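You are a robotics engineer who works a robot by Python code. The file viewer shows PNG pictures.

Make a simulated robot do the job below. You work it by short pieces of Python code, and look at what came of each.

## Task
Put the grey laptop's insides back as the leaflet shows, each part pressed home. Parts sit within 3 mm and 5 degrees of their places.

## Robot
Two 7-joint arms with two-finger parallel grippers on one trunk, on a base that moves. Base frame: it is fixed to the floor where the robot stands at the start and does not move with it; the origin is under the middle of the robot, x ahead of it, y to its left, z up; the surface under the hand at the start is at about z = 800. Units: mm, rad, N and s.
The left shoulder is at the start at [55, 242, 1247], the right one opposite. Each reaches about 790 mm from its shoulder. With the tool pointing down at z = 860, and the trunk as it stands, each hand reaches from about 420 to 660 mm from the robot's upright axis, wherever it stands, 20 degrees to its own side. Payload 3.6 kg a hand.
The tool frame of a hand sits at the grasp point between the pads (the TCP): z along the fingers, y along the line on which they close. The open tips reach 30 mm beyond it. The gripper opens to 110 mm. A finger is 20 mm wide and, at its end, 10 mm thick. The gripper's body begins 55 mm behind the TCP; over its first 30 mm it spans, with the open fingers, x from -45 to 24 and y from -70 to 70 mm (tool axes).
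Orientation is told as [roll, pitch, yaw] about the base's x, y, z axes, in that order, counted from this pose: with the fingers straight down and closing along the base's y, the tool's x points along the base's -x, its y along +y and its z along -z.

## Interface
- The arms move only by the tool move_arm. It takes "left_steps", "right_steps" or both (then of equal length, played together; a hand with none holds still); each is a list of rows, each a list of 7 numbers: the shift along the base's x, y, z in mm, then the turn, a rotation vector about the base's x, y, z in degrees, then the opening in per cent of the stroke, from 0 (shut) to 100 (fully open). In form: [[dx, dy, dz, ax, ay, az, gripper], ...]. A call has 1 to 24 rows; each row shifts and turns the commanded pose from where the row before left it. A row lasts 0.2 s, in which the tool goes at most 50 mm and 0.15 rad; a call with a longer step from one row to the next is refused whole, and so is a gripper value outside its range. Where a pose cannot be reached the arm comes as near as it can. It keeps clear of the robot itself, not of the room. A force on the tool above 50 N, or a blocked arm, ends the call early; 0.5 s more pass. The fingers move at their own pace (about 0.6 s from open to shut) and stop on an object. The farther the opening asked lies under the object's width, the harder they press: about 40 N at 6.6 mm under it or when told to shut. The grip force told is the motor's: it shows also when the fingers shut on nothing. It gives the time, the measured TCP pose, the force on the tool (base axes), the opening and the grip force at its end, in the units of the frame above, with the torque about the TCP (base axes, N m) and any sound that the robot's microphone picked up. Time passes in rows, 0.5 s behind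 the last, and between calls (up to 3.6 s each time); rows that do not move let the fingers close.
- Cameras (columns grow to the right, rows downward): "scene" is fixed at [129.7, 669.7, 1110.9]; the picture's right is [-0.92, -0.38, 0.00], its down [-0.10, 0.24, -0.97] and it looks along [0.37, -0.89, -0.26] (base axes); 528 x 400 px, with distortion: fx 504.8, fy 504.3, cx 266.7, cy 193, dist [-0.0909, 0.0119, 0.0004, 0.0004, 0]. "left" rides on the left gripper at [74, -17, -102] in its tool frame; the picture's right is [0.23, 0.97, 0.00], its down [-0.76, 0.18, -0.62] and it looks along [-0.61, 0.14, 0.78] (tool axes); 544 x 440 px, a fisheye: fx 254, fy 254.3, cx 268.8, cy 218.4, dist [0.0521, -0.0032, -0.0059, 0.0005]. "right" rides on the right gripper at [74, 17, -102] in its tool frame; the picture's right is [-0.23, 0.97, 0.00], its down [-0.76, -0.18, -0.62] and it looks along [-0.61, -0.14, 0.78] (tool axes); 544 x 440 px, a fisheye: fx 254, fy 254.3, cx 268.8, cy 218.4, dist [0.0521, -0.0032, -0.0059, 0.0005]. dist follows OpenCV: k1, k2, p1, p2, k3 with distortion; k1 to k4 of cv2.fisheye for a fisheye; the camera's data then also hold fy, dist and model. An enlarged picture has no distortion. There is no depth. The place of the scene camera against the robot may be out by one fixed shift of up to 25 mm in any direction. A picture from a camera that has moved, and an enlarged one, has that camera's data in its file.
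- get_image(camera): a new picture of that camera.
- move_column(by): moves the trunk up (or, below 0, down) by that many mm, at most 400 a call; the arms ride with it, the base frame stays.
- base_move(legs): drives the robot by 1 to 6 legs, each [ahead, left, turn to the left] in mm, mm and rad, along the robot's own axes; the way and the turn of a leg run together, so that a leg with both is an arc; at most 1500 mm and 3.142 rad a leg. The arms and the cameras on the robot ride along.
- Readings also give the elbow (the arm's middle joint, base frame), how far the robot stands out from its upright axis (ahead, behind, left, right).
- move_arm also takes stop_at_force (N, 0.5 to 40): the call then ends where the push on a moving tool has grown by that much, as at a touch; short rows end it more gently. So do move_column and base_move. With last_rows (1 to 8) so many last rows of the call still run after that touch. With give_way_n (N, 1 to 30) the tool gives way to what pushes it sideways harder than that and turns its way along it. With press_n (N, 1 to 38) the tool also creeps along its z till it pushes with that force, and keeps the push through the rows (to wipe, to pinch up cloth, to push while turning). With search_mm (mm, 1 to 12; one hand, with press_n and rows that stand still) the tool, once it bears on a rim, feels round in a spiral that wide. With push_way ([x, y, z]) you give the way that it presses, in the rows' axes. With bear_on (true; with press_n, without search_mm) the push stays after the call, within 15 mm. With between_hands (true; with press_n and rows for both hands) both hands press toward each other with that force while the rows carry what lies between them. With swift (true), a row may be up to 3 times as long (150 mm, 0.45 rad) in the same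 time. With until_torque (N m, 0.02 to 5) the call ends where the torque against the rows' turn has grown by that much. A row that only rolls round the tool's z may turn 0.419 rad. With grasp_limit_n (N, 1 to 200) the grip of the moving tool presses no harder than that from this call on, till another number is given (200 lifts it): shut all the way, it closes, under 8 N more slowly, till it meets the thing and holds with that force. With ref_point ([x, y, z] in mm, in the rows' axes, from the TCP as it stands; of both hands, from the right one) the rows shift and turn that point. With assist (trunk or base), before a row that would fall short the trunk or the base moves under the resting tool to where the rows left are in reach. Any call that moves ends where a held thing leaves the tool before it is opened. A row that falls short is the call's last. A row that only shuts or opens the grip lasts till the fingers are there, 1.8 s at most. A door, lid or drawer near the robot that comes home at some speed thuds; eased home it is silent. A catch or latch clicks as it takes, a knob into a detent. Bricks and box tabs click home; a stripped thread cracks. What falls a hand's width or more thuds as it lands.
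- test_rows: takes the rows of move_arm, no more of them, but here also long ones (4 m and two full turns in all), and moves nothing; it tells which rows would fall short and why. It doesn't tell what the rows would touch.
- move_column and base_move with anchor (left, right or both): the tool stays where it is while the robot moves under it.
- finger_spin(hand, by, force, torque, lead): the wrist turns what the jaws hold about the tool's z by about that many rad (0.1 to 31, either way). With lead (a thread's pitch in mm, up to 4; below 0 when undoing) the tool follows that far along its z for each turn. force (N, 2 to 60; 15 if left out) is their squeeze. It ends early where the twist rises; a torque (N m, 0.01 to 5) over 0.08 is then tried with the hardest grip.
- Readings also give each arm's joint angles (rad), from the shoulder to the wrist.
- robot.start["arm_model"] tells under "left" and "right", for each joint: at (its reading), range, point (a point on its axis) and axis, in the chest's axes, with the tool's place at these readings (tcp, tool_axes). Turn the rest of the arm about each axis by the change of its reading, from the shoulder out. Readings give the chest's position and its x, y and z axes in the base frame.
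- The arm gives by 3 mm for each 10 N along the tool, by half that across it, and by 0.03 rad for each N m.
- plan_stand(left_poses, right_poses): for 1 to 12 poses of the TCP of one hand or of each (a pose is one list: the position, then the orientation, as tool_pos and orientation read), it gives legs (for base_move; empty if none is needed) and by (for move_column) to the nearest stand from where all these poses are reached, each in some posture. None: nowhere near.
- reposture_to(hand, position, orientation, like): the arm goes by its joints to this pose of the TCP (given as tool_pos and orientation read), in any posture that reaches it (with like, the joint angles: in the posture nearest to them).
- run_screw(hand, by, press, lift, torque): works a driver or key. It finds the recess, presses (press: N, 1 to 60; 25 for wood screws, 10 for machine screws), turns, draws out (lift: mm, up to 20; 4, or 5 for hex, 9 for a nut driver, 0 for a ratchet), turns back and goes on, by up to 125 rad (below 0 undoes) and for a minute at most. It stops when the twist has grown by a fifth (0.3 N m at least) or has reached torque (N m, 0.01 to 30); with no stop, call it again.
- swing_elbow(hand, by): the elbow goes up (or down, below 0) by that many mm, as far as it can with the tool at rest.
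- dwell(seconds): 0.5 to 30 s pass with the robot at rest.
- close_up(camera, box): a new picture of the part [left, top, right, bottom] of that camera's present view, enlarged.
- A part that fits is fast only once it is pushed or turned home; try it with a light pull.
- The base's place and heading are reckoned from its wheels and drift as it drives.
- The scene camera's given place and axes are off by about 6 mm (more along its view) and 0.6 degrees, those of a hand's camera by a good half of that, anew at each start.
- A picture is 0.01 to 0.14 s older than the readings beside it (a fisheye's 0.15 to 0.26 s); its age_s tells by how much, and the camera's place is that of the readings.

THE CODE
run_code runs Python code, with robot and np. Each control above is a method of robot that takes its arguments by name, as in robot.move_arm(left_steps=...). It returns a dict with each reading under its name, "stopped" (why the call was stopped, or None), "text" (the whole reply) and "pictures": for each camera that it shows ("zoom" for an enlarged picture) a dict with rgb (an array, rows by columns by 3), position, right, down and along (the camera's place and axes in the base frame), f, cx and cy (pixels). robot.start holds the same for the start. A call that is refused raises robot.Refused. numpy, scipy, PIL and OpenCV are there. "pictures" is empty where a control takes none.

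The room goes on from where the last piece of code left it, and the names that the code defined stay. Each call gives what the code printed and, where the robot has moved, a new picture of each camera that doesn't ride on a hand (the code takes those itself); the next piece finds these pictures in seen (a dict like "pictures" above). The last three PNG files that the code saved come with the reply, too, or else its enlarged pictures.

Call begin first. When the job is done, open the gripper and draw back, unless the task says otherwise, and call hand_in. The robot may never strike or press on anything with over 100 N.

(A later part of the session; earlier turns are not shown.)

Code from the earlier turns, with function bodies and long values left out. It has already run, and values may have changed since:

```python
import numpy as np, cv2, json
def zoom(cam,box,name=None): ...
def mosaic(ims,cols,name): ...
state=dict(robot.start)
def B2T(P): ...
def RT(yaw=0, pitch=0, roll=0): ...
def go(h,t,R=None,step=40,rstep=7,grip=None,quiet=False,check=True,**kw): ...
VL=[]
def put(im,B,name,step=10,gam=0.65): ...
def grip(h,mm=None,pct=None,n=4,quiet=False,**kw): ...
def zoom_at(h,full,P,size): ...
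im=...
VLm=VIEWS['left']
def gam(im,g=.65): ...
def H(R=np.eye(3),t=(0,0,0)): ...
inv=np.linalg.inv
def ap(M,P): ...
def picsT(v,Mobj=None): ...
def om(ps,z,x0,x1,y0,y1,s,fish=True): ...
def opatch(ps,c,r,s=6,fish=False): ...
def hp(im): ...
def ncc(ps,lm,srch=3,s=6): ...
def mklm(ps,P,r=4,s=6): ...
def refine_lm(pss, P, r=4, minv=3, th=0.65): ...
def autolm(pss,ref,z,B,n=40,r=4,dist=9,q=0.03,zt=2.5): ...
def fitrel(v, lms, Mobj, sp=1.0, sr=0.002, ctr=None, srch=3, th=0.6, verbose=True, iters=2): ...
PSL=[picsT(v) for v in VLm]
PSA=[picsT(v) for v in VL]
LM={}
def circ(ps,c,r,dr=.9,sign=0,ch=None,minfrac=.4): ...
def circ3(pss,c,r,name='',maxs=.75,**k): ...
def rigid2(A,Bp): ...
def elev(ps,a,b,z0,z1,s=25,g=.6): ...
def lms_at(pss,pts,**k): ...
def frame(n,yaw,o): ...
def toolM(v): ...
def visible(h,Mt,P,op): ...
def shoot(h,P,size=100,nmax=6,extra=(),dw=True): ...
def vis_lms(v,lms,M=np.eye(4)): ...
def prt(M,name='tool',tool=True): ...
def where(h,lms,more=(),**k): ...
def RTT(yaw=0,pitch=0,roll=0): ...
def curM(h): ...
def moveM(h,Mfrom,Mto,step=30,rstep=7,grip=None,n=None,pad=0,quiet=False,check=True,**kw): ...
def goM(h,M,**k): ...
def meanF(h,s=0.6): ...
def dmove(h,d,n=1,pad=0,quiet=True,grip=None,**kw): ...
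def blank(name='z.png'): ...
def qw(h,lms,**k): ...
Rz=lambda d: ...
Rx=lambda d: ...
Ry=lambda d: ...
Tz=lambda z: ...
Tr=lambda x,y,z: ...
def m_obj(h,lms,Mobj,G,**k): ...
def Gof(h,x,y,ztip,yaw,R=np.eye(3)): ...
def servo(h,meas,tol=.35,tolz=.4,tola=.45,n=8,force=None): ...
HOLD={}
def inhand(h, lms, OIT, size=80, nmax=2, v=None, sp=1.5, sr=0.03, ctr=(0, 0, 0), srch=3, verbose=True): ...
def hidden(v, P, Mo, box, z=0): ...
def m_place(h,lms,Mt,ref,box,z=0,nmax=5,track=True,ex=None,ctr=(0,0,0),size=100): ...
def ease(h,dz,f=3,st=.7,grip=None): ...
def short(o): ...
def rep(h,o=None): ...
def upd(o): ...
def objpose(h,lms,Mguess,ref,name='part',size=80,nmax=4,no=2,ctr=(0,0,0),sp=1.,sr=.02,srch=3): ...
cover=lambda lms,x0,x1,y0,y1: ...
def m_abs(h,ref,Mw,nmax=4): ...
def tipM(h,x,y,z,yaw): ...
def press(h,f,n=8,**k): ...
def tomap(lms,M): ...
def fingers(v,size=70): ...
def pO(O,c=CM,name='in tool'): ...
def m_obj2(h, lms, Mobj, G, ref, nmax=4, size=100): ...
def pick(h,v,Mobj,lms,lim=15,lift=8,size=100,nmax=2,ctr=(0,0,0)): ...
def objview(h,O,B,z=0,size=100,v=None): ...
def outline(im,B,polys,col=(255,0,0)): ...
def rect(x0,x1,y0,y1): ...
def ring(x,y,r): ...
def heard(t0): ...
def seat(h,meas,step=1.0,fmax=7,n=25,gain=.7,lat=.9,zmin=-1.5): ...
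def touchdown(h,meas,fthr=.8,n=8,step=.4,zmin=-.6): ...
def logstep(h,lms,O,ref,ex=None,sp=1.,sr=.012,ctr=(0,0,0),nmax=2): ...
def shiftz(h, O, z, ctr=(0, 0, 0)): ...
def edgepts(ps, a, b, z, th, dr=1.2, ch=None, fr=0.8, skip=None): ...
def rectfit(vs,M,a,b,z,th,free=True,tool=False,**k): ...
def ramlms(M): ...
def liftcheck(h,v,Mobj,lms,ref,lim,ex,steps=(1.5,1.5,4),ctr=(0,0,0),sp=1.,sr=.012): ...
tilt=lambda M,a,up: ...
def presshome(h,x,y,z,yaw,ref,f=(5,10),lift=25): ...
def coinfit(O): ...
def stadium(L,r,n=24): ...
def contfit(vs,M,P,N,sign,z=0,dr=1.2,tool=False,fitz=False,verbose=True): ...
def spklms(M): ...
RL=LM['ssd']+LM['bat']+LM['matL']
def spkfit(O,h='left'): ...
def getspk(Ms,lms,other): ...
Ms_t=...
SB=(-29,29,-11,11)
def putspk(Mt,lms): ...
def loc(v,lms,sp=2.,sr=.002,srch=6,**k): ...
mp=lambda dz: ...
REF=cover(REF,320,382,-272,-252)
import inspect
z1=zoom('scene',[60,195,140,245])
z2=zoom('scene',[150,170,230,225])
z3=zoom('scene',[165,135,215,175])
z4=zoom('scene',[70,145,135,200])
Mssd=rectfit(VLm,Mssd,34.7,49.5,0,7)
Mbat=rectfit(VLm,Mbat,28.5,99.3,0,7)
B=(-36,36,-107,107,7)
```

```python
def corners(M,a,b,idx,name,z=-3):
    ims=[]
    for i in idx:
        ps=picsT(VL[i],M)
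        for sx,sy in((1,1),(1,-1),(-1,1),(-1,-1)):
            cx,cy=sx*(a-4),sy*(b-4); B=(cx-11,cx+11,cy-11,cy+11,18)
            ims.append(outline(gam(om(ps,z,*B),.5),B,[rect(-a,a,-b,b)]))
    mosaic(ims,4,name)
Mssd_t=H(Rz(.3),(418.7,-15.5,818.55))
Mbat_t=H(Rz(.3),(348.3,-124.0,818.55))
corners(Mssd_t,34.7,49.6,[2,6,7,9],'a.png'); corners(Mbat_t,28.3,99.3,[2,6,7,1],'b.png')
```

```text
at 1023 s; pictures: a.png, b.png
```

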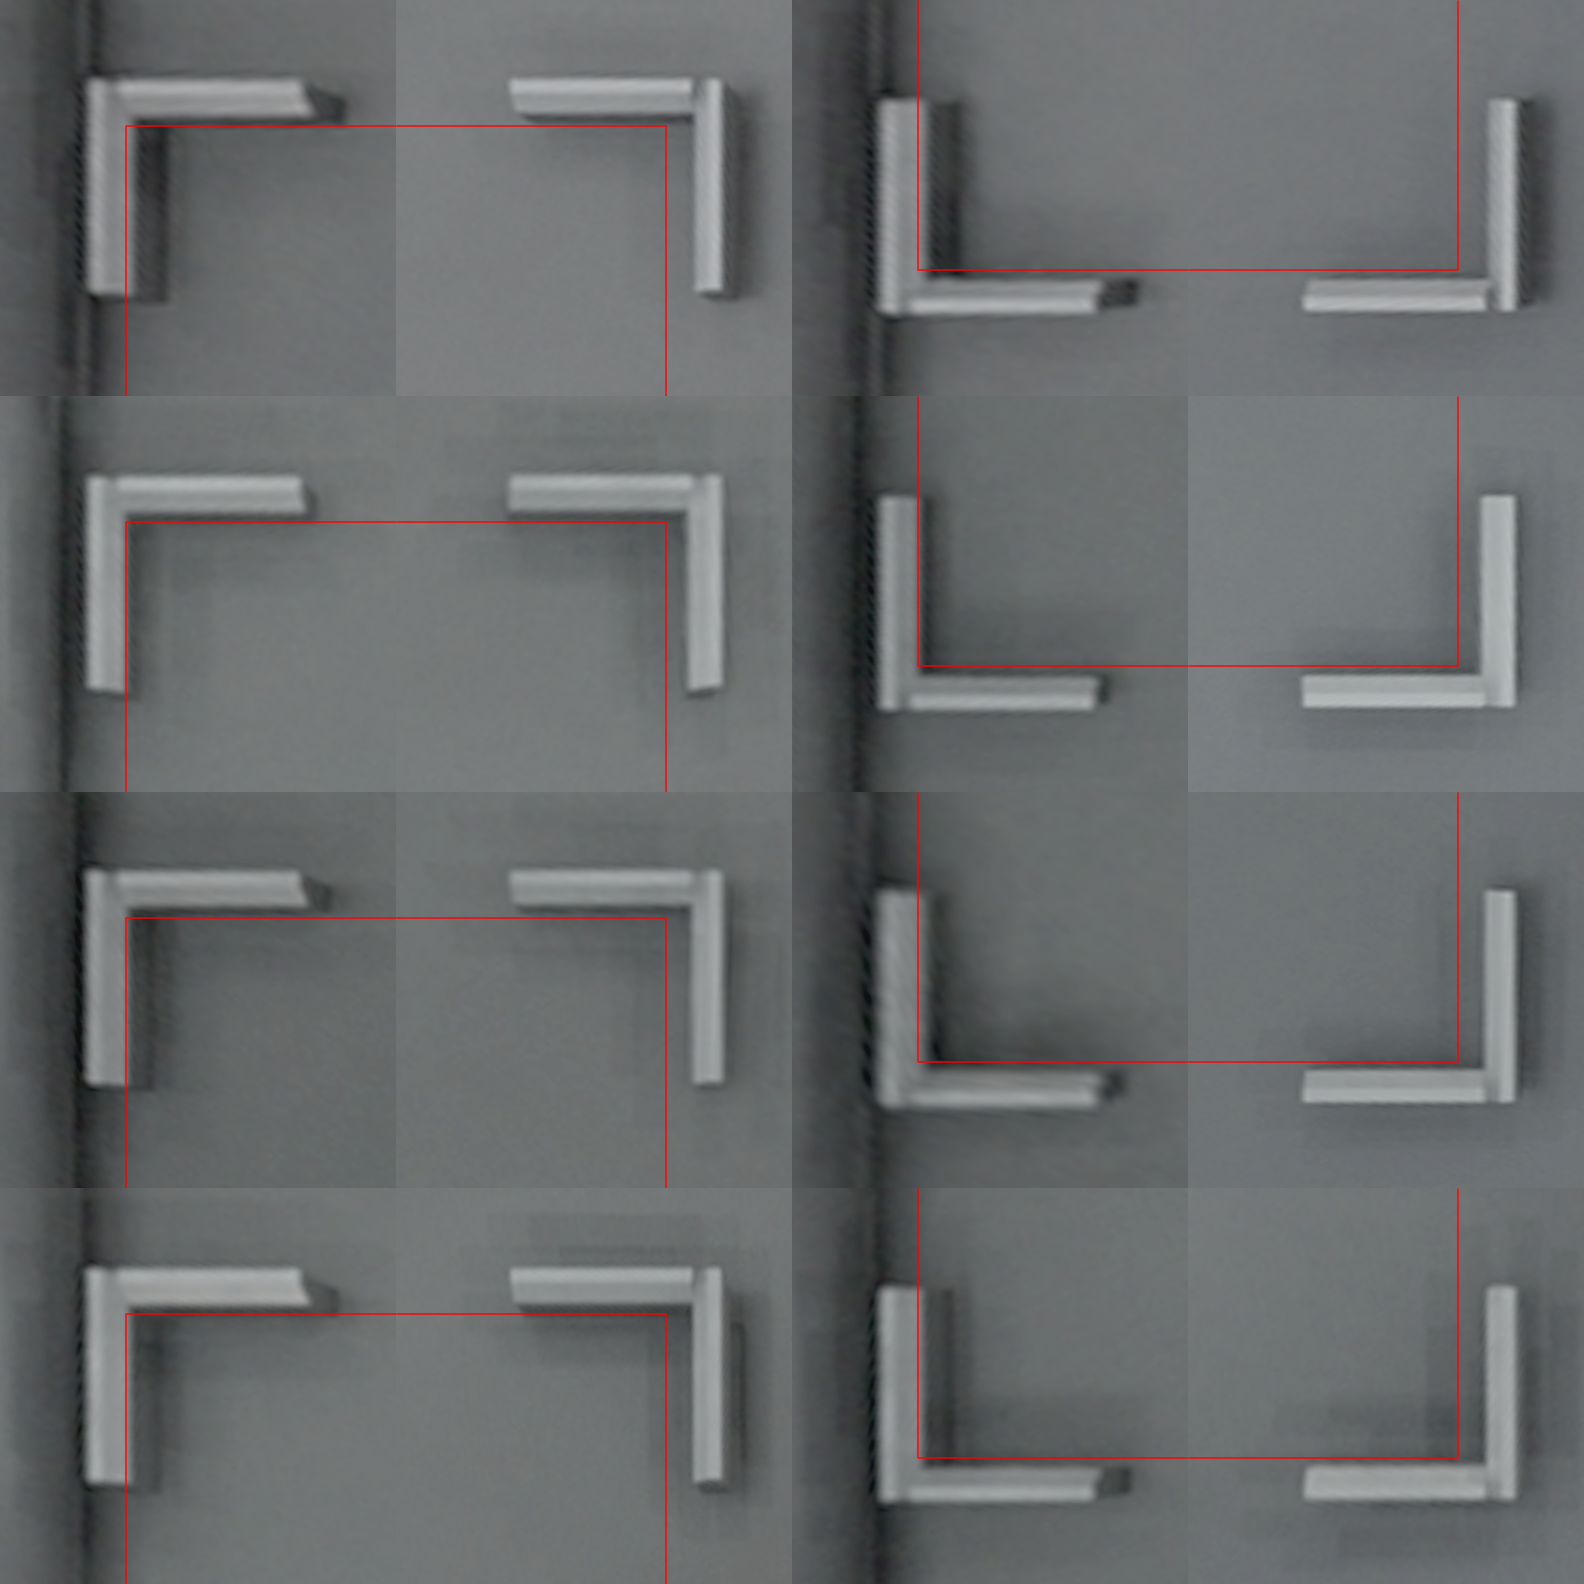

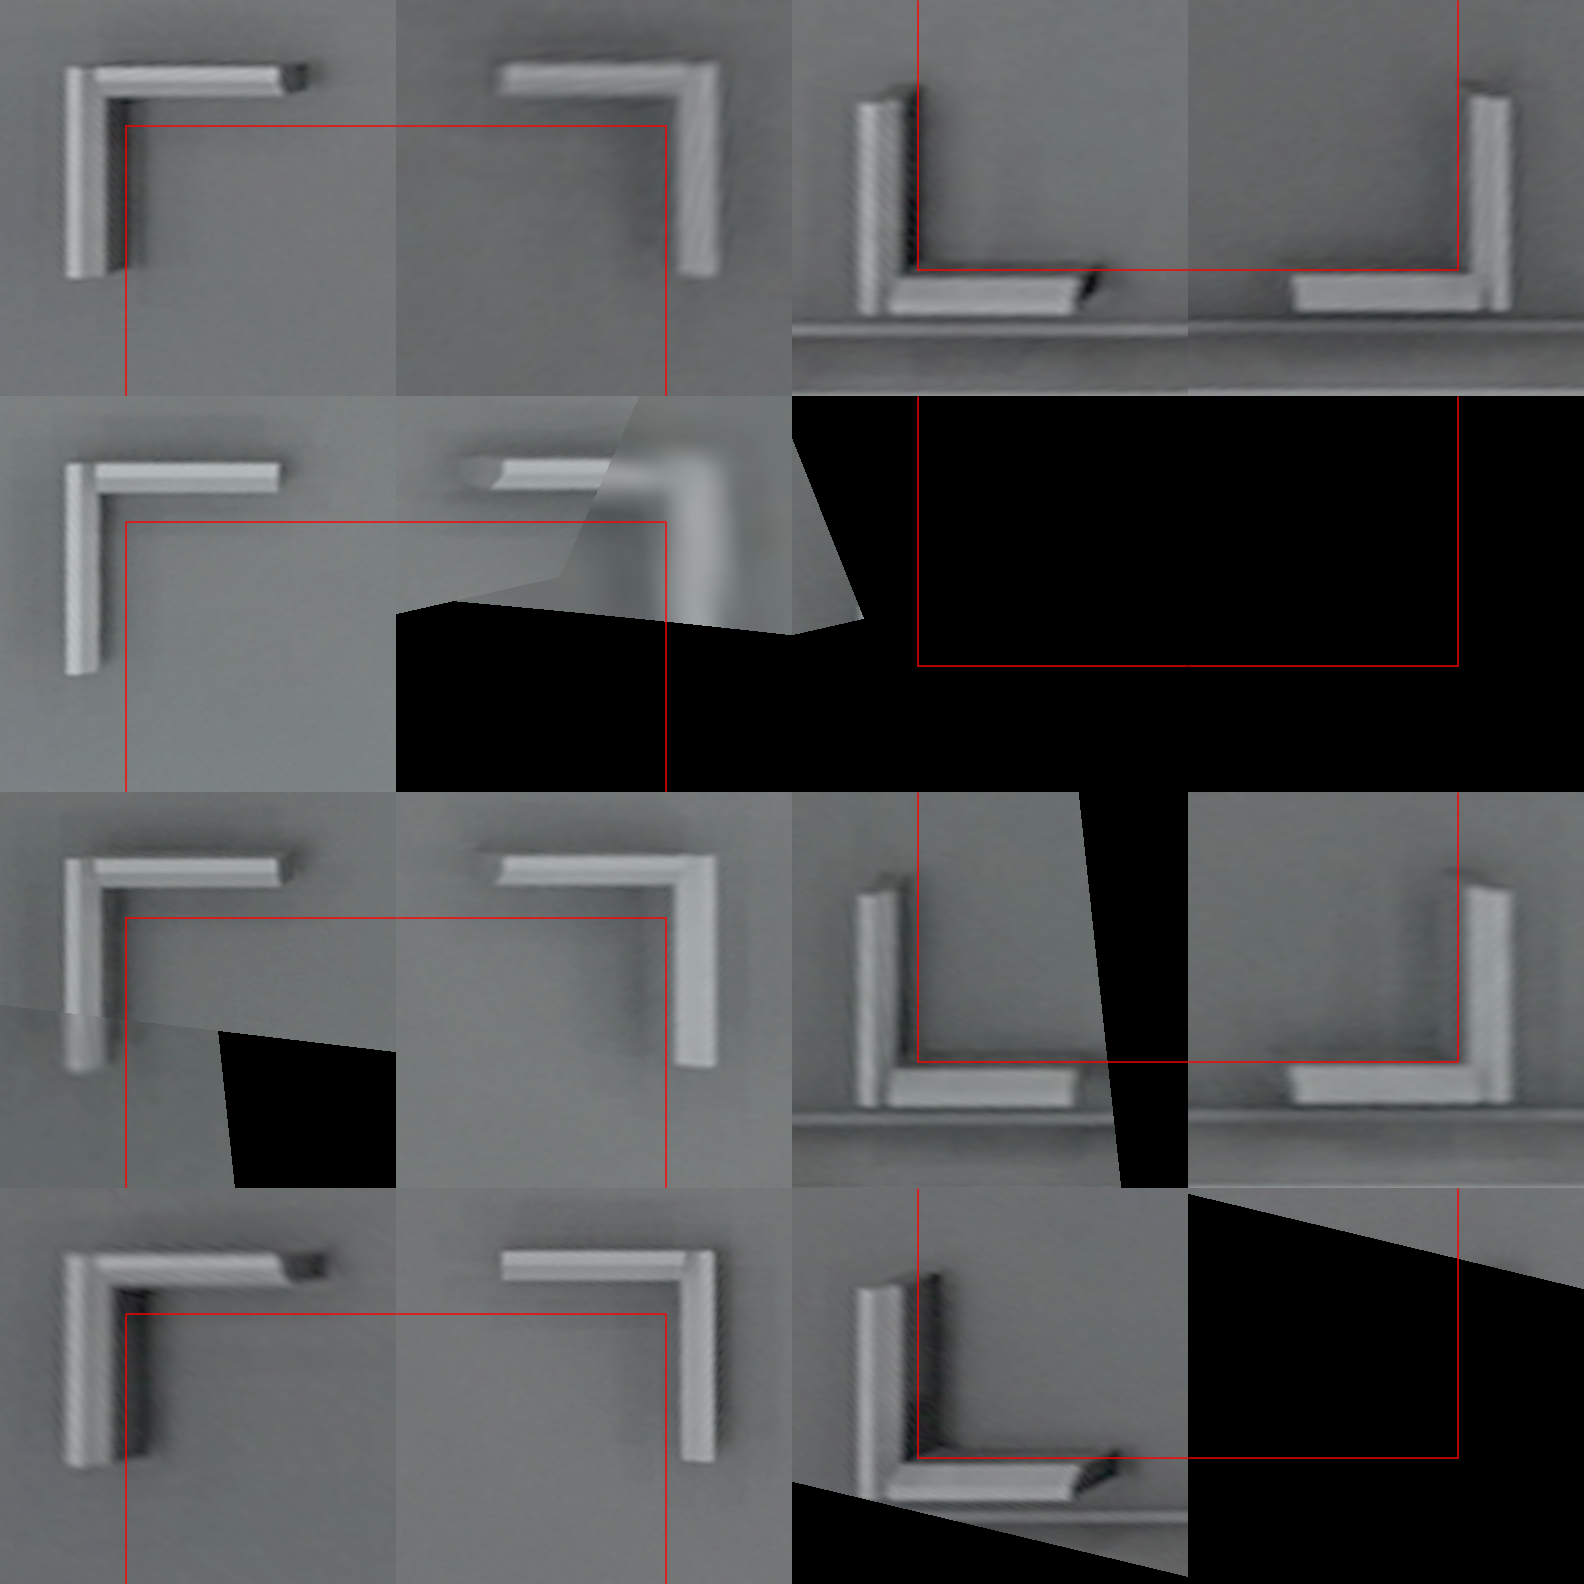

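```python
Mssd_t=H(Rz(.34),(418.8,-15.97,818.55)); Mbat_t=H(Rz(.36),(348.83,-123.8,818.55))
print({k:(type(x),getattr(x,'shape',None)) for k,x in LM['ssd'][0].items()})
print(state['left_joints'] if 'left_joints' in state else [k for k in state])
```

```text
{'P': (<class 'numpy.ndarray'>, (3,)), 'r': (<class 'int'>, None), 't': (<class 'numpy.ndarray'>, (48, 48)), 'e': (<class 'numpy.float64'>, ()), 'n': (<class 'numpy.int64'>, ())}
['stopped', 'text', 'time_s', 'left_tool_pos', 'left_orientation', 'left_wrist_force', 'left_ft_torque', 'left_opening', 'left_grasp_force', 'left_joint angles', 'left_elbow', 'right_tool_pos', 'right_orientation', 'right_wrist_force', 'right_ft_torque', 'right_opening', 'right_grasp_force', 'right_joint angles', 'right_elbow', 'trunk travel left (down, up)', 'robot x, y, heading', 'stands out', 'chest position', 'chest axes', 'pictures', 'arm_model', "right joints allow a turn about the tool's z of", "left joints allow a turn about the tool's z of", 'left_mean force', 'right_mean force', 'heard', 'stopped in row 8 (left hand)', 'stopped in row 6 (left hand)', 'stopped in row 7 (right hand)', 'stopped in row 9 (right hand)', 'stopped in row 5 (left hand)', 'stopped in row 6 (right hand)']
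at 1023 s; pictures: none, as the robot has not moved
```

```python
pss=[picsT(v,Mssd) for v in VLm]
Lssd=autolm(pss,pss[4],0,(-34,34,-49,49),n=40,r=4,dist=7,zt=.6)
pss=[picsT(v,Mbat) for v in VLm]
Lbat=autolm(pss,pss[3],0,(-32,32,-103,103),n=50,r=4,dist=7,zt=.6,q=.01)
print(len(Lssd),len(Lbat)); print(np.round([l['P'] for l in Lssd],1)); print(np.round([l['P'] for l in Lbat],1))
Gssd=Gof('left',0,10,-4.5,-90)
print(state['left_joint angles'],np.round(B2T(np.array(state['left_elbow']))))
prt(Mssd@Gssd,'grasp')
go('left',[370,60,930],RT(0),grip=82/1.1)
Mw=Tz(60)@Mssd@Gssd
goM('left',Mw); print(state['left_joint angles'],np.round(B2T(np.array(state['left_elbow']))))
v=shoot('left',[l['P'] for l in RL],nmax=4); loc(v,vis_lms(v,RL)); prt(toolM(v),'tool')
mosaic([gam(p['rgb']) for p in v['ps'][:3]],3,'a.png')
```

```text
30 25
[[ 19.9  13.6   0. ]
 [ 17.6  -5.9  -0. ]
 [  4.6 -21.6  -0.1]
 [ 16.6  30.3   0. ]
 [-20.1  23.4   0. ]
 [ -3.4  24.3   0. ]
 [-19.6  34.9   0. ]
 [-12.4  28.1   0. ]
 [  4.6   1.2  -0. ]
 [  4.6  26.9   0.1]
 [ 19.6  39.3   0. ]
 [ 12.8 -45.9  -0. ]
 [  3.9  18.9   0.1]
 [-11.6  20.6   0. ]
 [-22.1 -21.6   0. ]
 [-22.1   1.2   0. ]
 [ -4.4  15.1   0.1]
 [  3.9  33.8   0. ]
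 [-14.7 -45.8  -0.1]
 [  2.4   9.4   0. ]
 [ -3.4  34.4   0. ]
 [-11.1  38.3   0.1]
 [  4.4 -14.1  -0.1]
 [-17.6 -10.8  -0. ]
 [-19.6  15.6   0. ]
 [-27.6  43.1   0.1]
 [ 19.6   1.1  -0. ]
 [ 27.8 -24.4   0. ]
 [ 27.8  43.1   0. ]
 [-15.9  -2.3  -0.1]]
[[ 26.8 -29.8  -0.1]
 [ 26.8 -10.1  -0. ]
 [-18.6  92.9   0.1]
 [ 16.9  92.9  -0.1]
 [ 16.8  39.1  -0.1]
 [-18.6  39.2   0.1]
 [ 10.1  67.3  -0. ]
 [ 10.1  80.7  -0.1]
 [  9.6  89.4  -0.1]
 [  9.8  57.1  -0.1]
 [-12.1  49.8   0. ]
 [  1.6  49.8   0.1]
 [ -3.9 -89.9  -0.1]
 [ -3.7 -42.3   0.1]
 [-12.9  57.8   0. ]
 [ -3.1  73.4   0. ]
 [  0.4  57.3   0.1]
 [ -3.6  88.2  -0. ]
 [ -8.6  78.6   0. ]
 [-14.1  85.9   0. ]
 [  2.1  84.2  -0. ]
 [-13.9  73.8   0. ]
 [-25.5 -35.8  -0.4]
 [-26.4  33.2  -0.5]
 [ 23.8  35.6  -0.1]]
[1.766, 0.534, -1.85, 2.159, 1.899, -1.599, 2.117] [ 337.  298. 1138.]
  grasp [446.95 262.21 841.25] [   0.     0.  -109.9]
left T=[369.3  59.1 929.6] o=[-0.1  0.3  0.1] F=[ 0.5 -0.5 -0.5] open=81.6 gf=0.0
left T=[449.2 263.4 902.9] o=[   0.1   -0.1 -110.4] F=[-0.   0.1 -0.4] open=81.6 gf=0.1
[1.553, 1.122, -1.482, 1.854, 2.03, -1.817, -0.63] [ 213.  434. 1116.]
  fit n=34/34 med=0.02 dx= [-0.33 -0.58  0.42] drot(deg) [-0.04 -0.12  0.1 ]
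  tool [448.06 263.36 902.34] [  -0.01   -0.25 -110.23]
at 1028 s; pictures: scene, a.png
```

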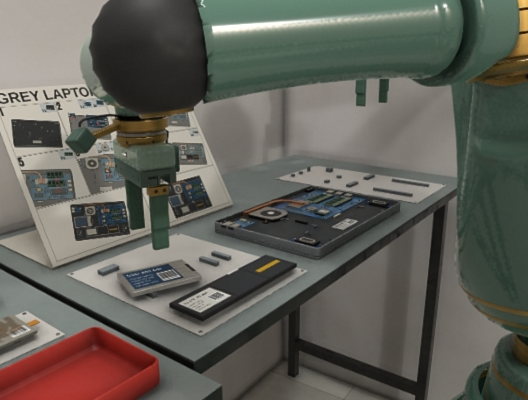

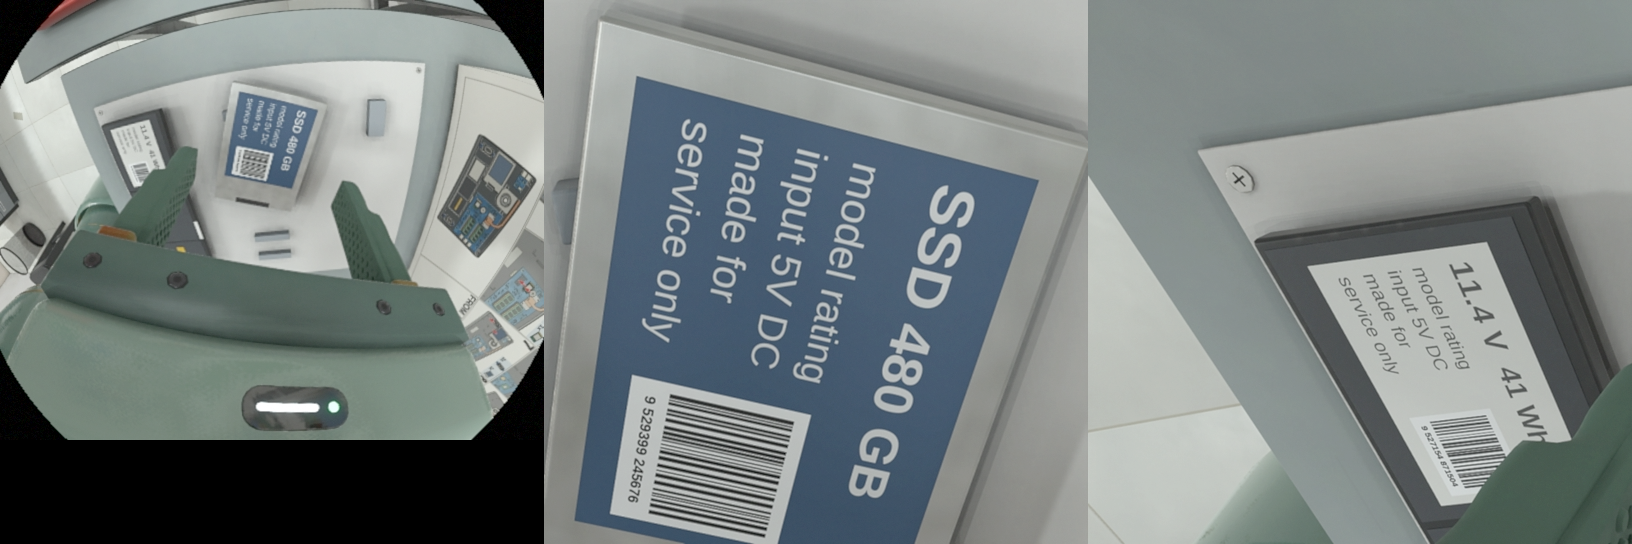

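```python
grip('left',78,n=2)
v=servo('left',m_abs('left',RL,Tz(12)@Mssd@Gssd),tol=.6,tolz=.9)
v=servo('left',m_abs('left',RL,Mssd@Gssd),tol=.5,tolz=.5,force=3); print(len(v['last'][0]))
mosaic([gam(v['ps'][0]['rgb'])]+fingers(v),3,'a.png')
```

```text
left T=[448.1 263.4 902.3] o=[   0.1   -0.2 -110.3] F=[-0.   0.1 -0.7] open=77.7 gf=0.1
  err [ -1.05  -0.44 -48.87] [ 0.21 -0.12  0.3 ] F [ 0.3  0.1 -0.1]
  err [ 0.33 -0.1   2.11] [ 0.2  -0.1   0.31] F [ 0.1  0.2 -0.2]
  err [0.09 0.41 0.04] [-0.03  0.08 -0.08] F [-0.1 -0.2 -0.1]
  err [  0.07   0.5  -11.97] [-0.03  0.1  -0.07] F [-0.1  0.2  0.2]
  err [ 0.03 -0.47 -1.38] [-0.1   0.19 -0.08] F [ 0.3 -0.2  0.1]
  err [-0.45 -0.43  0.15] [-0.07  0.18 -0.08] F [ 0.1 -0.1  0. ]
  err [-0.1   0.15 -0.43] [-0.04  0.18 -0.1 ] F [-0.2  0.   0. ]
33
at 1037 s; pictures: scene, a.png
```

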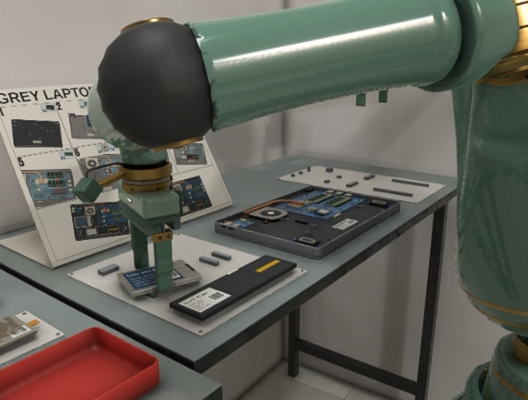

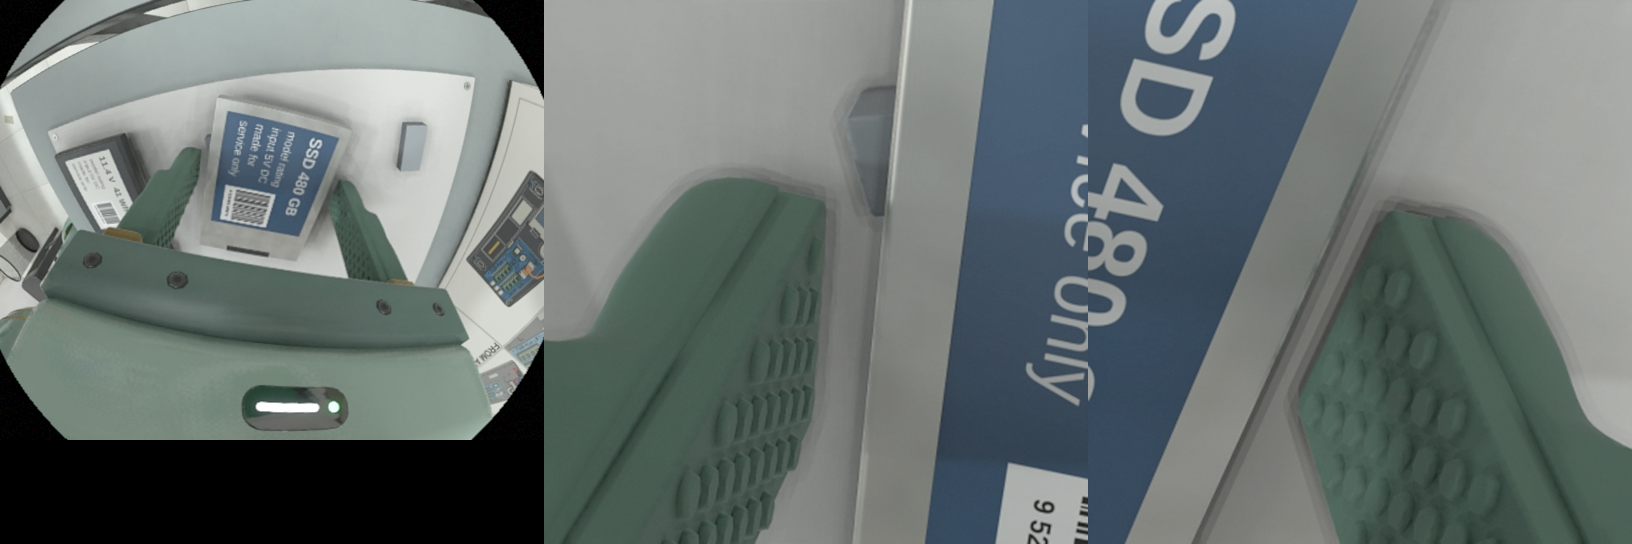

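```python
dmove('left',[0,0,-1.0])
v=qw('left',RL); pO(inv(toolM(v))@Mssd,(0,0,0),'ssd in tool')
RB=tomap(Lbat,Mbat)+LM['matL']
exS=[(0,20,0,100),(0,-15,0,100)]
v=liftcheck('left',v,Mssd,Lssd,RB,25,exS)
mosaic([gam(p['rgb']) for p in v['ps'][:3]],3,'a.png')
```

```text
ssd in tool [-9.99  0.3  23.8 ] [179.97  -0.12  90.07]
  before [-9.99  0.3  23.8 ] [179.97  -0.12  90.07]
left T=[447.4 261.8 840. ] o=[  -0.1   -0.4 -109.8] F=[ 0.3 -0.8  1.2] open=69.0 gf=22.8
1041.0 open 69.0 gf 23.1 F [ 0.59 -0.67  1.83] tool [447.01 262.35 840.79]  in tool [-10.25  -0.28  24.3 ] [-179.66   -0.21   89.95]
1042.1 open 69.0 gf 22.9 F [-0.05 -0.41 -0.44] tool [447.48 262.37 841.08]  in tool [-10.29  -0.28  24.39] [-179.81   -0.18   89.9 ]
1043.1 open 69.0 gf 23.6 F [-0.22 -0.11 -0.87] tool [447.12 262.56 842.82]  in tool [-10.25  -0.28  24.3 ] [-179.65   -0.21   89.94]
1044.6 open 69.0 gf 23.1 F [ 0.05 -0.13 -0.38] tool [445.96 262.76 846.66]  in tool [-10.27  -0.28  24.35] [-179.73   -0.19   89.92]
1048.2 open 69.0 gf 23.3 F [ 0.26 -0.11 -0.97] tool [446.45 262.8  846.93]  in tool [-10.27  -0.28  24.35] [-179.73   -0.19   89.92]
at 1048 s; pictures: scene, a.png
```

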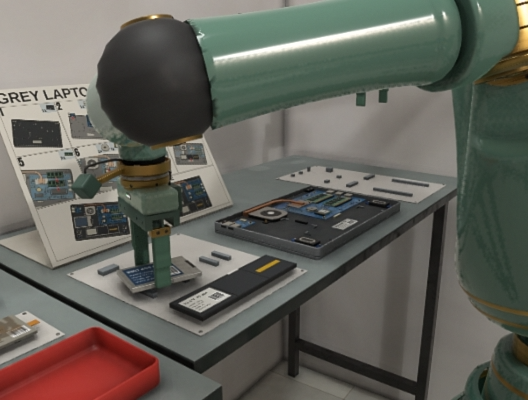

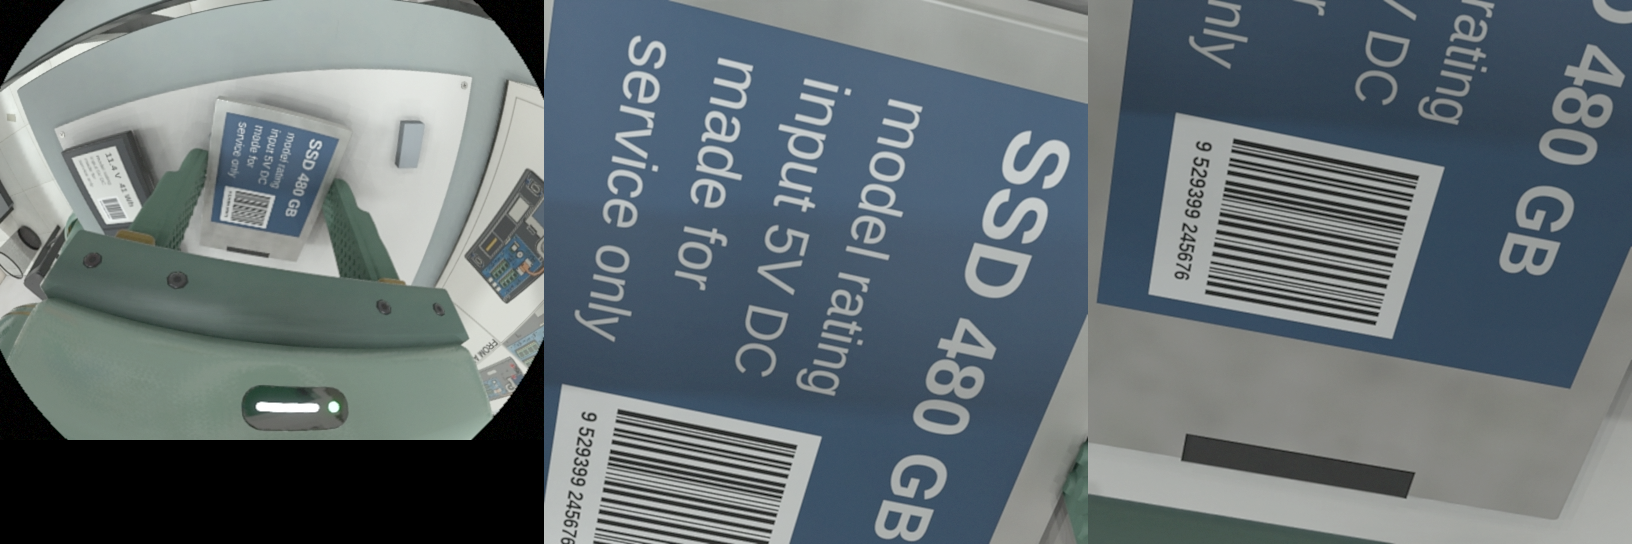

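```python
O=HOLD['left']
dmove('left',[0,0,45],n=4)
goM('left',Tz(45)@Mssd_t@inv(O),step=22,rstep=4)
goM('left',Tr(-1.2,2.5,25)@Mssd_t@inv(O) if Tr.__code__.co_argcount==3 else Tz(25)@Mssd_t@inv(O),step=10)
SSB=(-35,35,-50,50)
mp=lambda dz,track=True:m_place('left',Lssd,Tz(dz)@Mssd_t,REF,SSB,ex=exS,track=track,nmax=5)
v=servo('left',mp(16),tol=.5,tolz=.9); print(len(v['last'][0]),np.round(np.median(v['last'][1]),2)); print(np.round(v['last'][0][:,:2]))
pO(HOLD['left'],(0,0,0))
mosaic([gam(p['rgb']) for p in v['ps']],3,'a.png')
```

```text
left T=[417.2  -7.  885.3] o=[  0.3  -0.3 -90. ] F=[-0.3 -0.2 -0.6] open=69.0 gf=23.6
left T=[418.6  -1.6 868.8] o=[  0.3  -0.3 -90. ] F=[-0.4  0.9 -1.1] open=69.0 gf=23.4
  err [ -1.24   0.08 -10.37] [0.15 0.03 0.25] F [ 0.5 -0.1 -1. ]
  err [ 0.42 -0.22  1.04] [-0.16 -0.28 -0.04] F [-0.4  0.2 -0.8]
  err [-0.31  0.03  0.55] [-0.16 -0.27 -0.03] F [ 0.2  0.4 -0.7]
21 0.08
[[318. -23.]
 [528.  33.]
 [528.  21.]
 [511.  13.]
 [494.   1.]
 [500.  10.]
 [502.  15.]
 [498.   1.]
 [487.  -5.]
 [511.  17.]
 [507. -15.]
 [504.  11.]
 [506.  -5.]
 [487.  -1.]
 [509.   8.]
 [486.  16.]
 [513.  -2.]
 [488.   9.]
 [491.  -5.]
 [495.  -9.]
 [501.   5.]]
  in tool [-10.25  -0.27  24.3 ] [-179.66   -0.24   89.95]
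at 1056 s; pictures: scene, a.png
```

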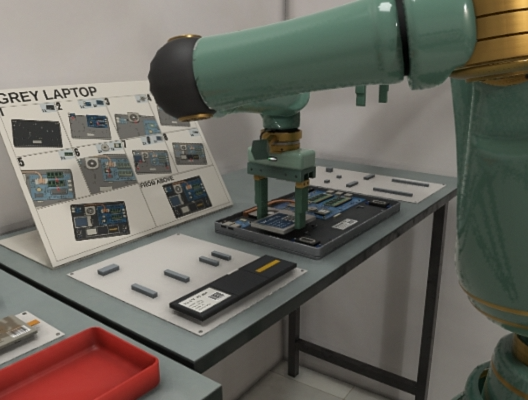

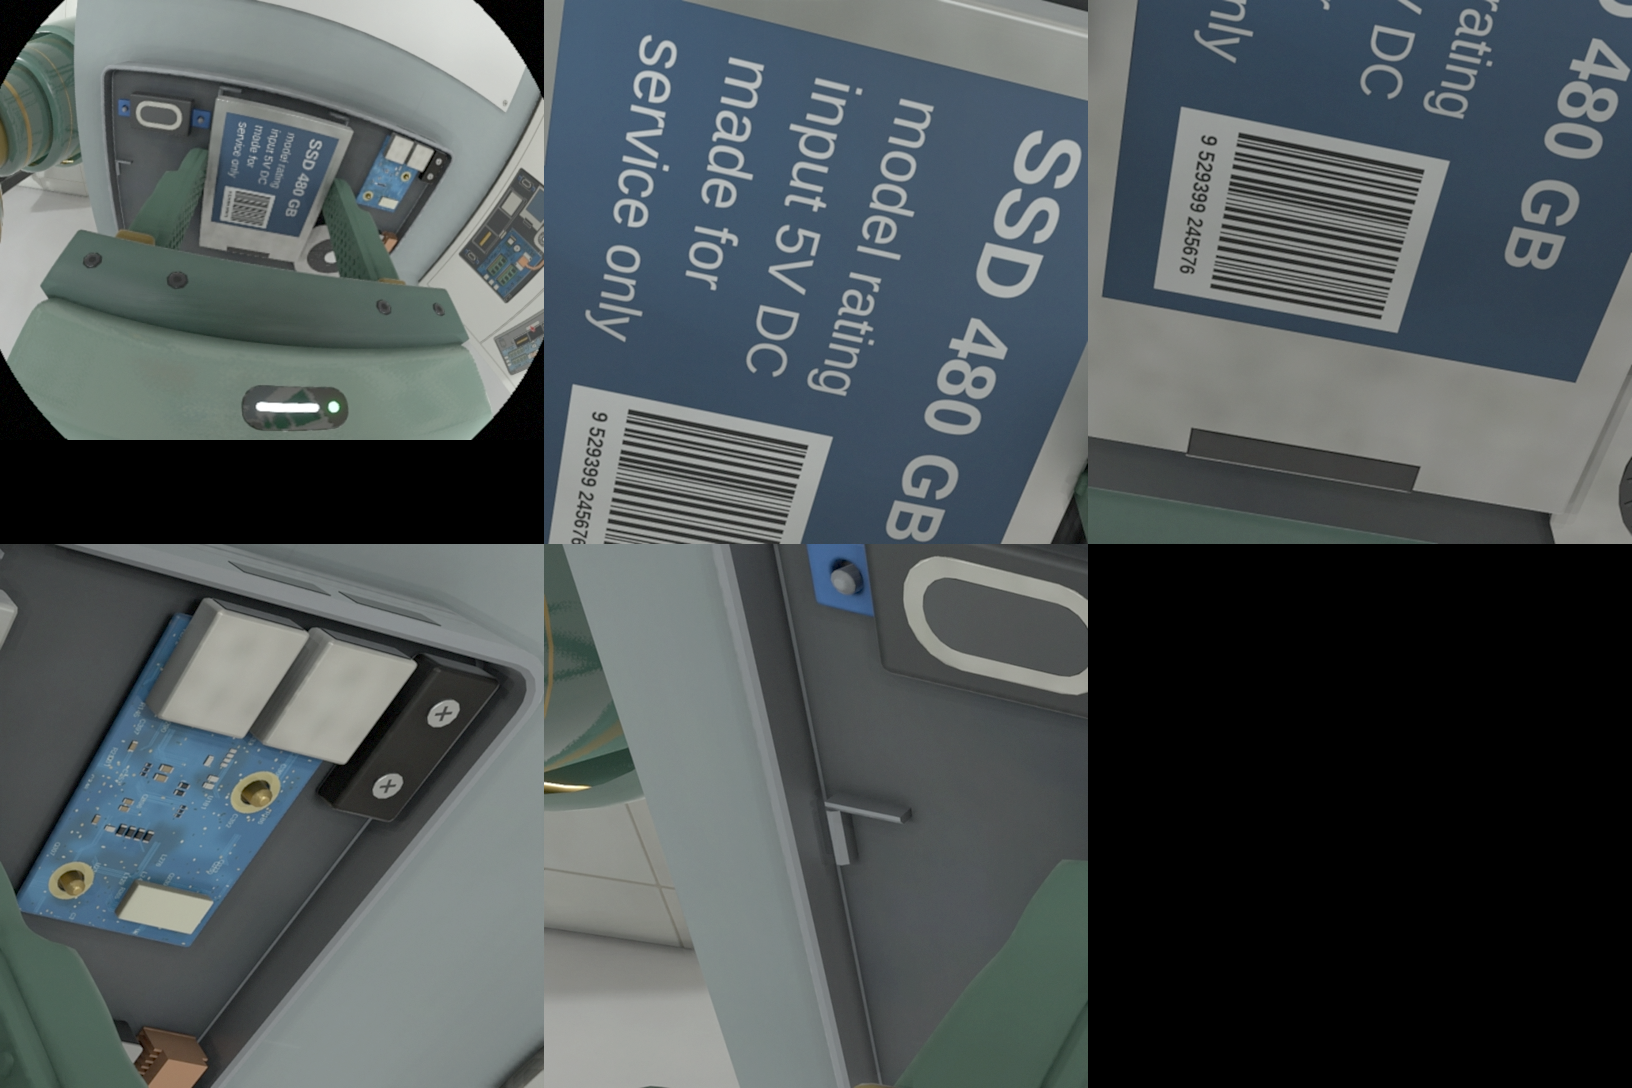

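```python
t0=state['time_s']
v=seat('left',mp(6),step=2.5,fmax=1.0,zmin=0.8,n=9,lat=.9)
v=seat('left',mp(0),step=1,fmax=5,lat=.55)
prt(v['obj'],'part',False); prt(Mssd_t,'goal',False); print(heard(t0))
fc=picsT(v)[0]
mosaic([gam(v['ps'][0]['rgb'])]+[gam(zoom_at('left',fc,ap(Mssd_t,p),60)['rgb']) for p in [(-33,48,-3),(33,48,-3),(0,-50,0)]],2,'a.png')
```

```text
d [-0.27  0.02 -9.43] [-0.17 -0.26 -0.03] F [ 0.2 -0.  -0.9] gf 23.5
  d [-0.17 -0.68 -7.68] [-0.12 -0.23 -0.06] F [-0.  -0.1 -1. ] gf 23.0
  d [-0.63 -0.54 -5.95] [-0.17 -0.23 -0.05] F [-0.1  0.3 -0.5] gf 23.2
  d [ 0.47  0.1  -2.78] [-0.09 -0.23 -0.07] F [ 0.1 -0.2 -0.1] gf 22.9
  d [-0.47  0.2  -0.11] [-0.24 -0.29 -0.03] F [-0.1 -0.1 -0.9] gf 22.7
  d [-0.52  0.18 -6.15] [-0.25 -0.28 -0.04] F [ 0.2  0.2 -0.4] gf 22.5
  d [ 0.51  0.06 -6.4 ] [-0.14 -0.18 -0.1 ] F [-0.1 -0.1 -0.4] gf 23.0
  d [-0.01  0.16 -5.66] [-0.14 -0.2  -0.09] F [ 0.1 -0.  -0.4] gf 23.4
  d [ 0.44  0.17 -4.39] [-0.09 -0.16 -0.08] F [-0.2 -0.2 -0.6] gf 23.5
  d [ 0.01  0.33 -3.61] [-0.03 -0.13 -0.12] F [-0.2 -0.  -0.8] gf 23.2
  d [-0.53 -0.41 -3.27] [-0.11 -0.17 -0.  ] F [-0.5 -1.6 -0. ] gf 23.7
  d [-0.6  -0.07 -2.75] [-0.1  -0.25 -0.02] F [-0.6  0.1 -0.2] gf 23.0
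  d [-0.12 -0.12 -3.29] [-0.13 -0.24 -0.08] F [ 0.   0.  -0.4] gf 23.1
  d [-0.2  -0.16 -1.83] [-0.   -0.21  0.03] F [ 0.1 -0.9 -0.1] gf 23.6
  d [ 0.05  0.25 -1.05] [ 0.02 -0.15 -0.11] F [-0.1 -0.1 -0.2] gf 23.3
  d [ 0.09 -0.14 -0.47] [ 0.02 -0.13 -0.08] F [ 0.4 -0.4 -0.5] gf 23.7
   ##  heard : snap
  d [-0.2   0.02 -0.15] [ 0.4  -0.06 -0.08] F [2.  0.6 0.4] gf 23.3
  part [418.99 -16.16 818.77] [-0.4   0.06  0.42]
  goal [418.8  -15.97 818.55] [0.   0.   0.34]
['snap']
at 1072 s; pictures: scene, a.png
```

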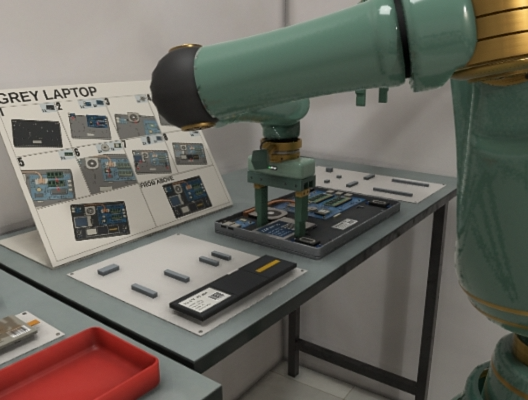

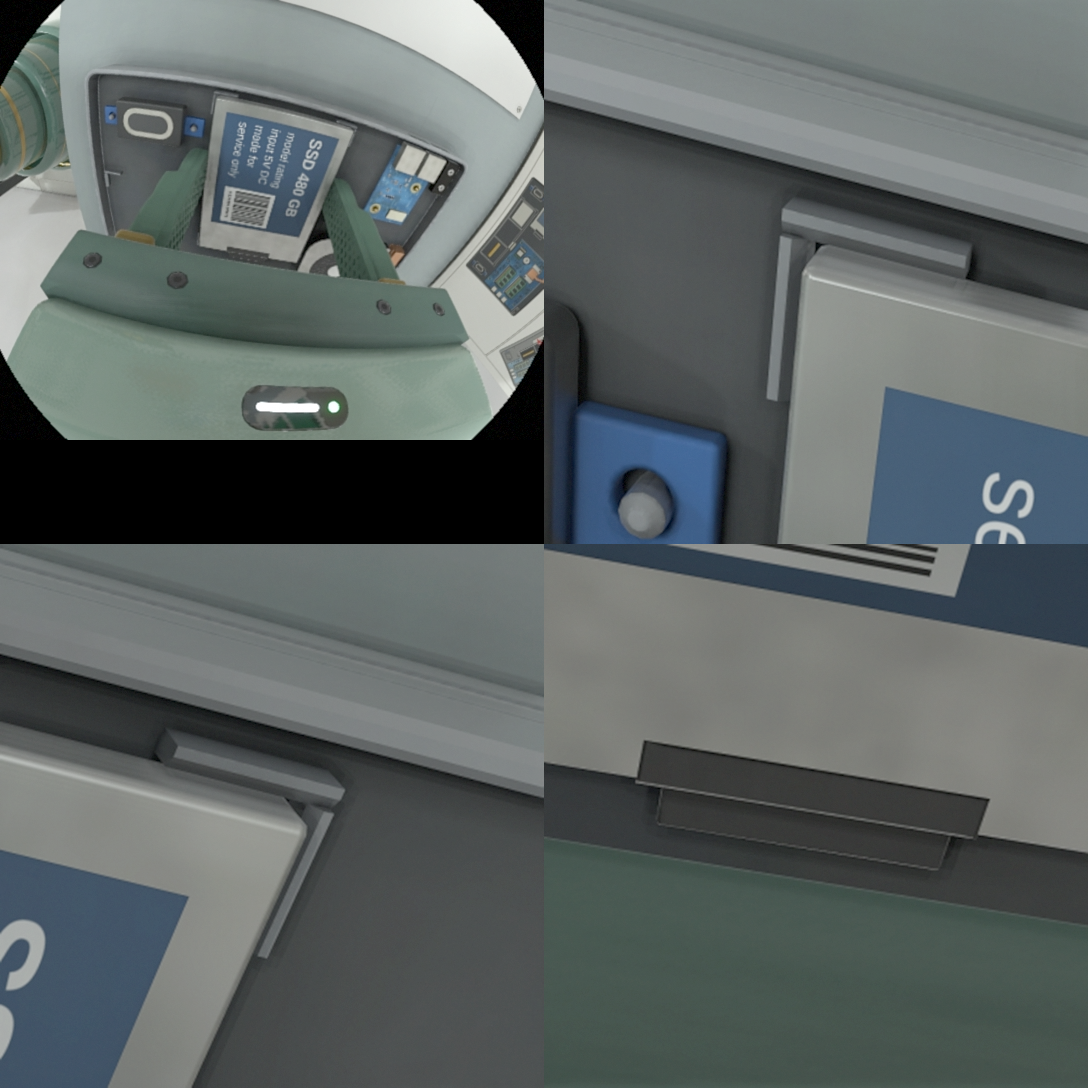

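```python
grip('left',74,n=3); dmove('left',[0,0,16],n=4)
REF0=REF
REF=cover(REF,380,458,-70,38)
Ms1,v=objpose('left',Lssd,Mssd_t,REF,'ssd')
presshome('left',418.8,-16,818.55,-90,REF+tomap(Lssd,Ms1),lift=40)
Ms1,v=objpose('left',Lssd,Mssd_t,REF,'ssd')
blank()
```

```text
left T=[417.   -2.8 842.5] o=[  0.1  -0.1 -89.8] F=[ 0.   0.6 -0.1] open=74.1 gf=0.1
  fit n=18/20 med=0.11 dx= [-1.77  2.87  0.67] drot(deg) [ 0.13 -0.11 -0.05]
  fit n=24/24 med=0.03 dx= [ 0.12 -0.12  0.29] drot(deg) [0.   0.22 0.01]
  ssd [418.92 -16.09 818.84] [0.   0.22 0.35]
  err [ 0.79 -9.58 -6.  ] [ 0.25 -0.   -0.35] F [-0.3 -0.  -0.3]
  err [-1.09 -0.39 -0.49] [ 0.31 -0.07 -0.3 ] F [ 0.4 -0.  -0.3]
  err [ 0.03 -0.34 -0.76] [-0.06  0.37 -0.33] F [-0.3  0.2 -0.1]
left T=[417.  -12.7 846.9] o=[  0.2   0.1 -90.2] F=[ 0.5 -1.6  0.6] open=0.0 gf=27.9 STOP:stopped in row 7 (left hand): the force on the tool changed by as much as was asked; the commanded pose now li
left T=[417.  -12.6 846.8] o=[  0.2   0.1 -90.2] F=[ 0.4 -0.9  3.6] open=0.0 gf=28.1
  F [ 0.5 -1.5  4. ]
left T=[417.  -12.7 846.8] o=[  0.1   0.1 -90.2] F=[-1.   1.7 10.1] open=0.0 gf=27.6
  F [-0.8  1.   9.6]
  tip z 818.71 heard []
  fit n=32/38 med=0.07 dx= [-1.96  1.71 -0.69] drot(deg) [ 0.   -0.01 -0.05]
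  fit n=23/23 med=0.02 dx= [ 0.08 -0.23  0.23] drot(deg) [-0.2   0.05  0.17]
  ssd [418.88 -16.2  818.78] [-0.2   0.05  0.51]
at 1088 s; pictures: scene, z.png
```

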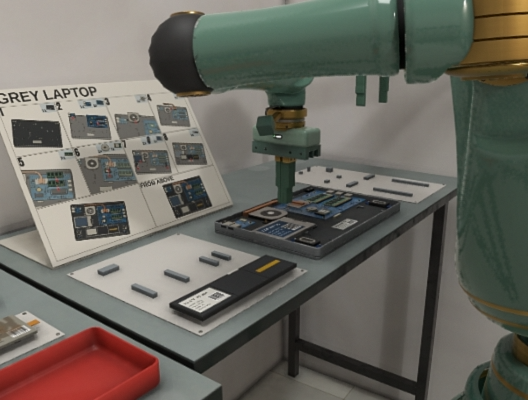

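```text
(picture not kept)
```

```python
names=[k for k,x in globals().items() if isinstance(x,np.ndarray) and x.shape==(4,4)]
for k in names: prt(globals()[k],k,False)
print({k:np.round(x[:3,3],2) for k,x in Ms_t.items()})
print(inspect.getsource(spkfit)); print(SB)
B=(300,620,80,330,3.5)
put(om(PSL[0],816.6,*B),B,'a.png',step=20)
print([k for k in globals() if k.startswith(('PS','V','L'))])
```

```text
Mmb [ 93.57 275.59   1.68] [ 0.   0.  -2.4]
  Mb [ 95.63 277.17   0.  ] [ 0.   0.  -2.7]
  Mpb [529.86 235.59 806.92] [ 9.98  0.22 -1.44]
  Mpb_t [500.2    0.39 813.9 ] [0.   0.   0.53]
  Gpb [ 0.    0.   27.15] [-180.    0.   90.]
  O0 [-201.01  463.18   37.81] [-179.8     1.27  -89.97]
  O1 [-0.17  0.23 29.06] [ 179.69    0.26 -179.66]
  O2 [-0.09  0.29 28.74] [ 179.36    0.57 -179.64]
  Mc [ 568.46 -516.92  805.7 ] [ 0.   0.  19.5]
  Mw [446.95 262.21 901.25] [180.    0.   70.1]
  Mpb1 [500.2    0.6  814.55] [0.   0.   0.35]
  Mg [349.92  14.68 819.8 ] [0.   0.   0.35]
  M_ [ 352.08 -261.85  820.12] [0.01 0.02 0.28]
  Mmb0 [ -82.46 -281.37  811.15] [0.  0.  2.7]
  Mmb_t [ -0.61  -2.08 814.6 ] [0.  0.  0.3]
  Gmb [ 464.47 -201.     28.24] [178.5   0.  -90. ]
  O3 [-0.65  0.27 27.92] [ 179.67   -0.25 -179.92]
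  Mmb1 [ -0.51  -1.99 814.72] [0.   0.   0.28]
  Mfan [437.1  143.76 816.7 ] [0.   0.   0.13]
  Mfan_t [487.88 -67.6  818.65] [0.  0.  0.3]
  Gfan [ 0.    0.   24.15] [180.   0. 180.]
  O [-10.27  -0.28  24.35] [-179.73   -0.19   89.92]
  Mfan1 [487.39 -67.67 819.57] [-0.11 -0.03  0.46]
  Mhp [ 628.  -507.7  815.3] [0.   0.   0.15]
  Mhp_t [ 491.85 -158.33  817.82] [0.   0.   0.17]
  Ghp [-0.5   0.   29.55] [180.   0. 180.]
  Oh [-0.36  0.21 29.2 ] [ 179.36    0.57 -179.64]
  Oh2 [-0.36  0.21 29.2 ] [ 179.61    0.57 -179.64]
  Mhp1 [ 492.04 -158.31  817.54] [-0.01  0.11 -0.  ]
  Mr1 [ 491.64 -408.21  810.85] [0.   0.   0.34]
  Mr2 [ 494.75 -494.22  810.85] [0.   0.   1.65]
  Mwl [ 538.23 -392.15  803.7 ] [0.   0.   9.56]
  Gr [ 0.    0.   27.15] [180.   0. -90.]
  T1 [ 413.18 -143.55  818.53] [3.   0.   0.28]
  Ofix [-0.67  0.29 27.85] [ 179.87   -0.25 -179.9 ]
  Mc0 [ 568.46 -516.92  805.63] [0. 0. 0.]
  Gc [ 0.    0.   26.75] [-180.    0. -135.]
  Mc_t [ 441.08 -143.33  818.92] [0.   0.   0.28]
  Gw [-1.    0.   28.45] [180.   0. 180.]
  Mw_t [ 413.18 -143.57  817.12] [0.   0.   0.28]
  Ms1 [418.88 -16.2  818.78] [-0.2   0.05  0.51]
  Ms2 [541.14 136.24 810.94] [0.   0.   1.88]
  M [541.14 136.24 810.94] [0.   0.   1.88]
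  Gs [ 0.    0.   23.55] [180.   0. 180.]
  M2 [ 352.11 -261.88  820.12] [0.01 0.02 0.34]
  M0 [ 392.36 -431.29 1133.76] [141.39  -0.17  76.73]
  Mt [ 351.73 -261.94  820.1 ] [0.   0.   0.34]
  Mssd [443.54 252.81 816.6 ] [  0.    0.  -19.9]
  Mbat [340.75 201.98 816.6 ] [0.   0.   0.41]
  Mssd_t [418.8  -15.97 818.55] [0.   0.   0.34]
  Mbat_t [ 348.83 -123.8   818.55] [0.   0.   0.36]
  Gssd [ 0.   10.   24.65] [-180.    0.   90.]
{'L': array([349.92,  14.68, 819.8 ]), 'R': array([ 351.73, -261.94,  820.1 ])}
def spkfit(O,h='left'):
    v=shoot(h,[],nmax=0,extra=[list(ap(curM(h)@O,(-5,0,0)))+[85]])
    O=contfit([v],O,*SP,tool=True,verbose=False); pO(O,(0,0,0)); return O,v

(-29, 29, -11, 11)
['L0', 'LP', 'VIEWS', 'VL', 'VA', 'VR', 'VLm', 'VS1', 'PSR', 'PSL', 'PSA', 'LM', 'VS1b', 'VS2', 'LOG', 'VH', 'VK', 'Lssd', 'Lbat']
at 1088 s; pictures: a.png
```

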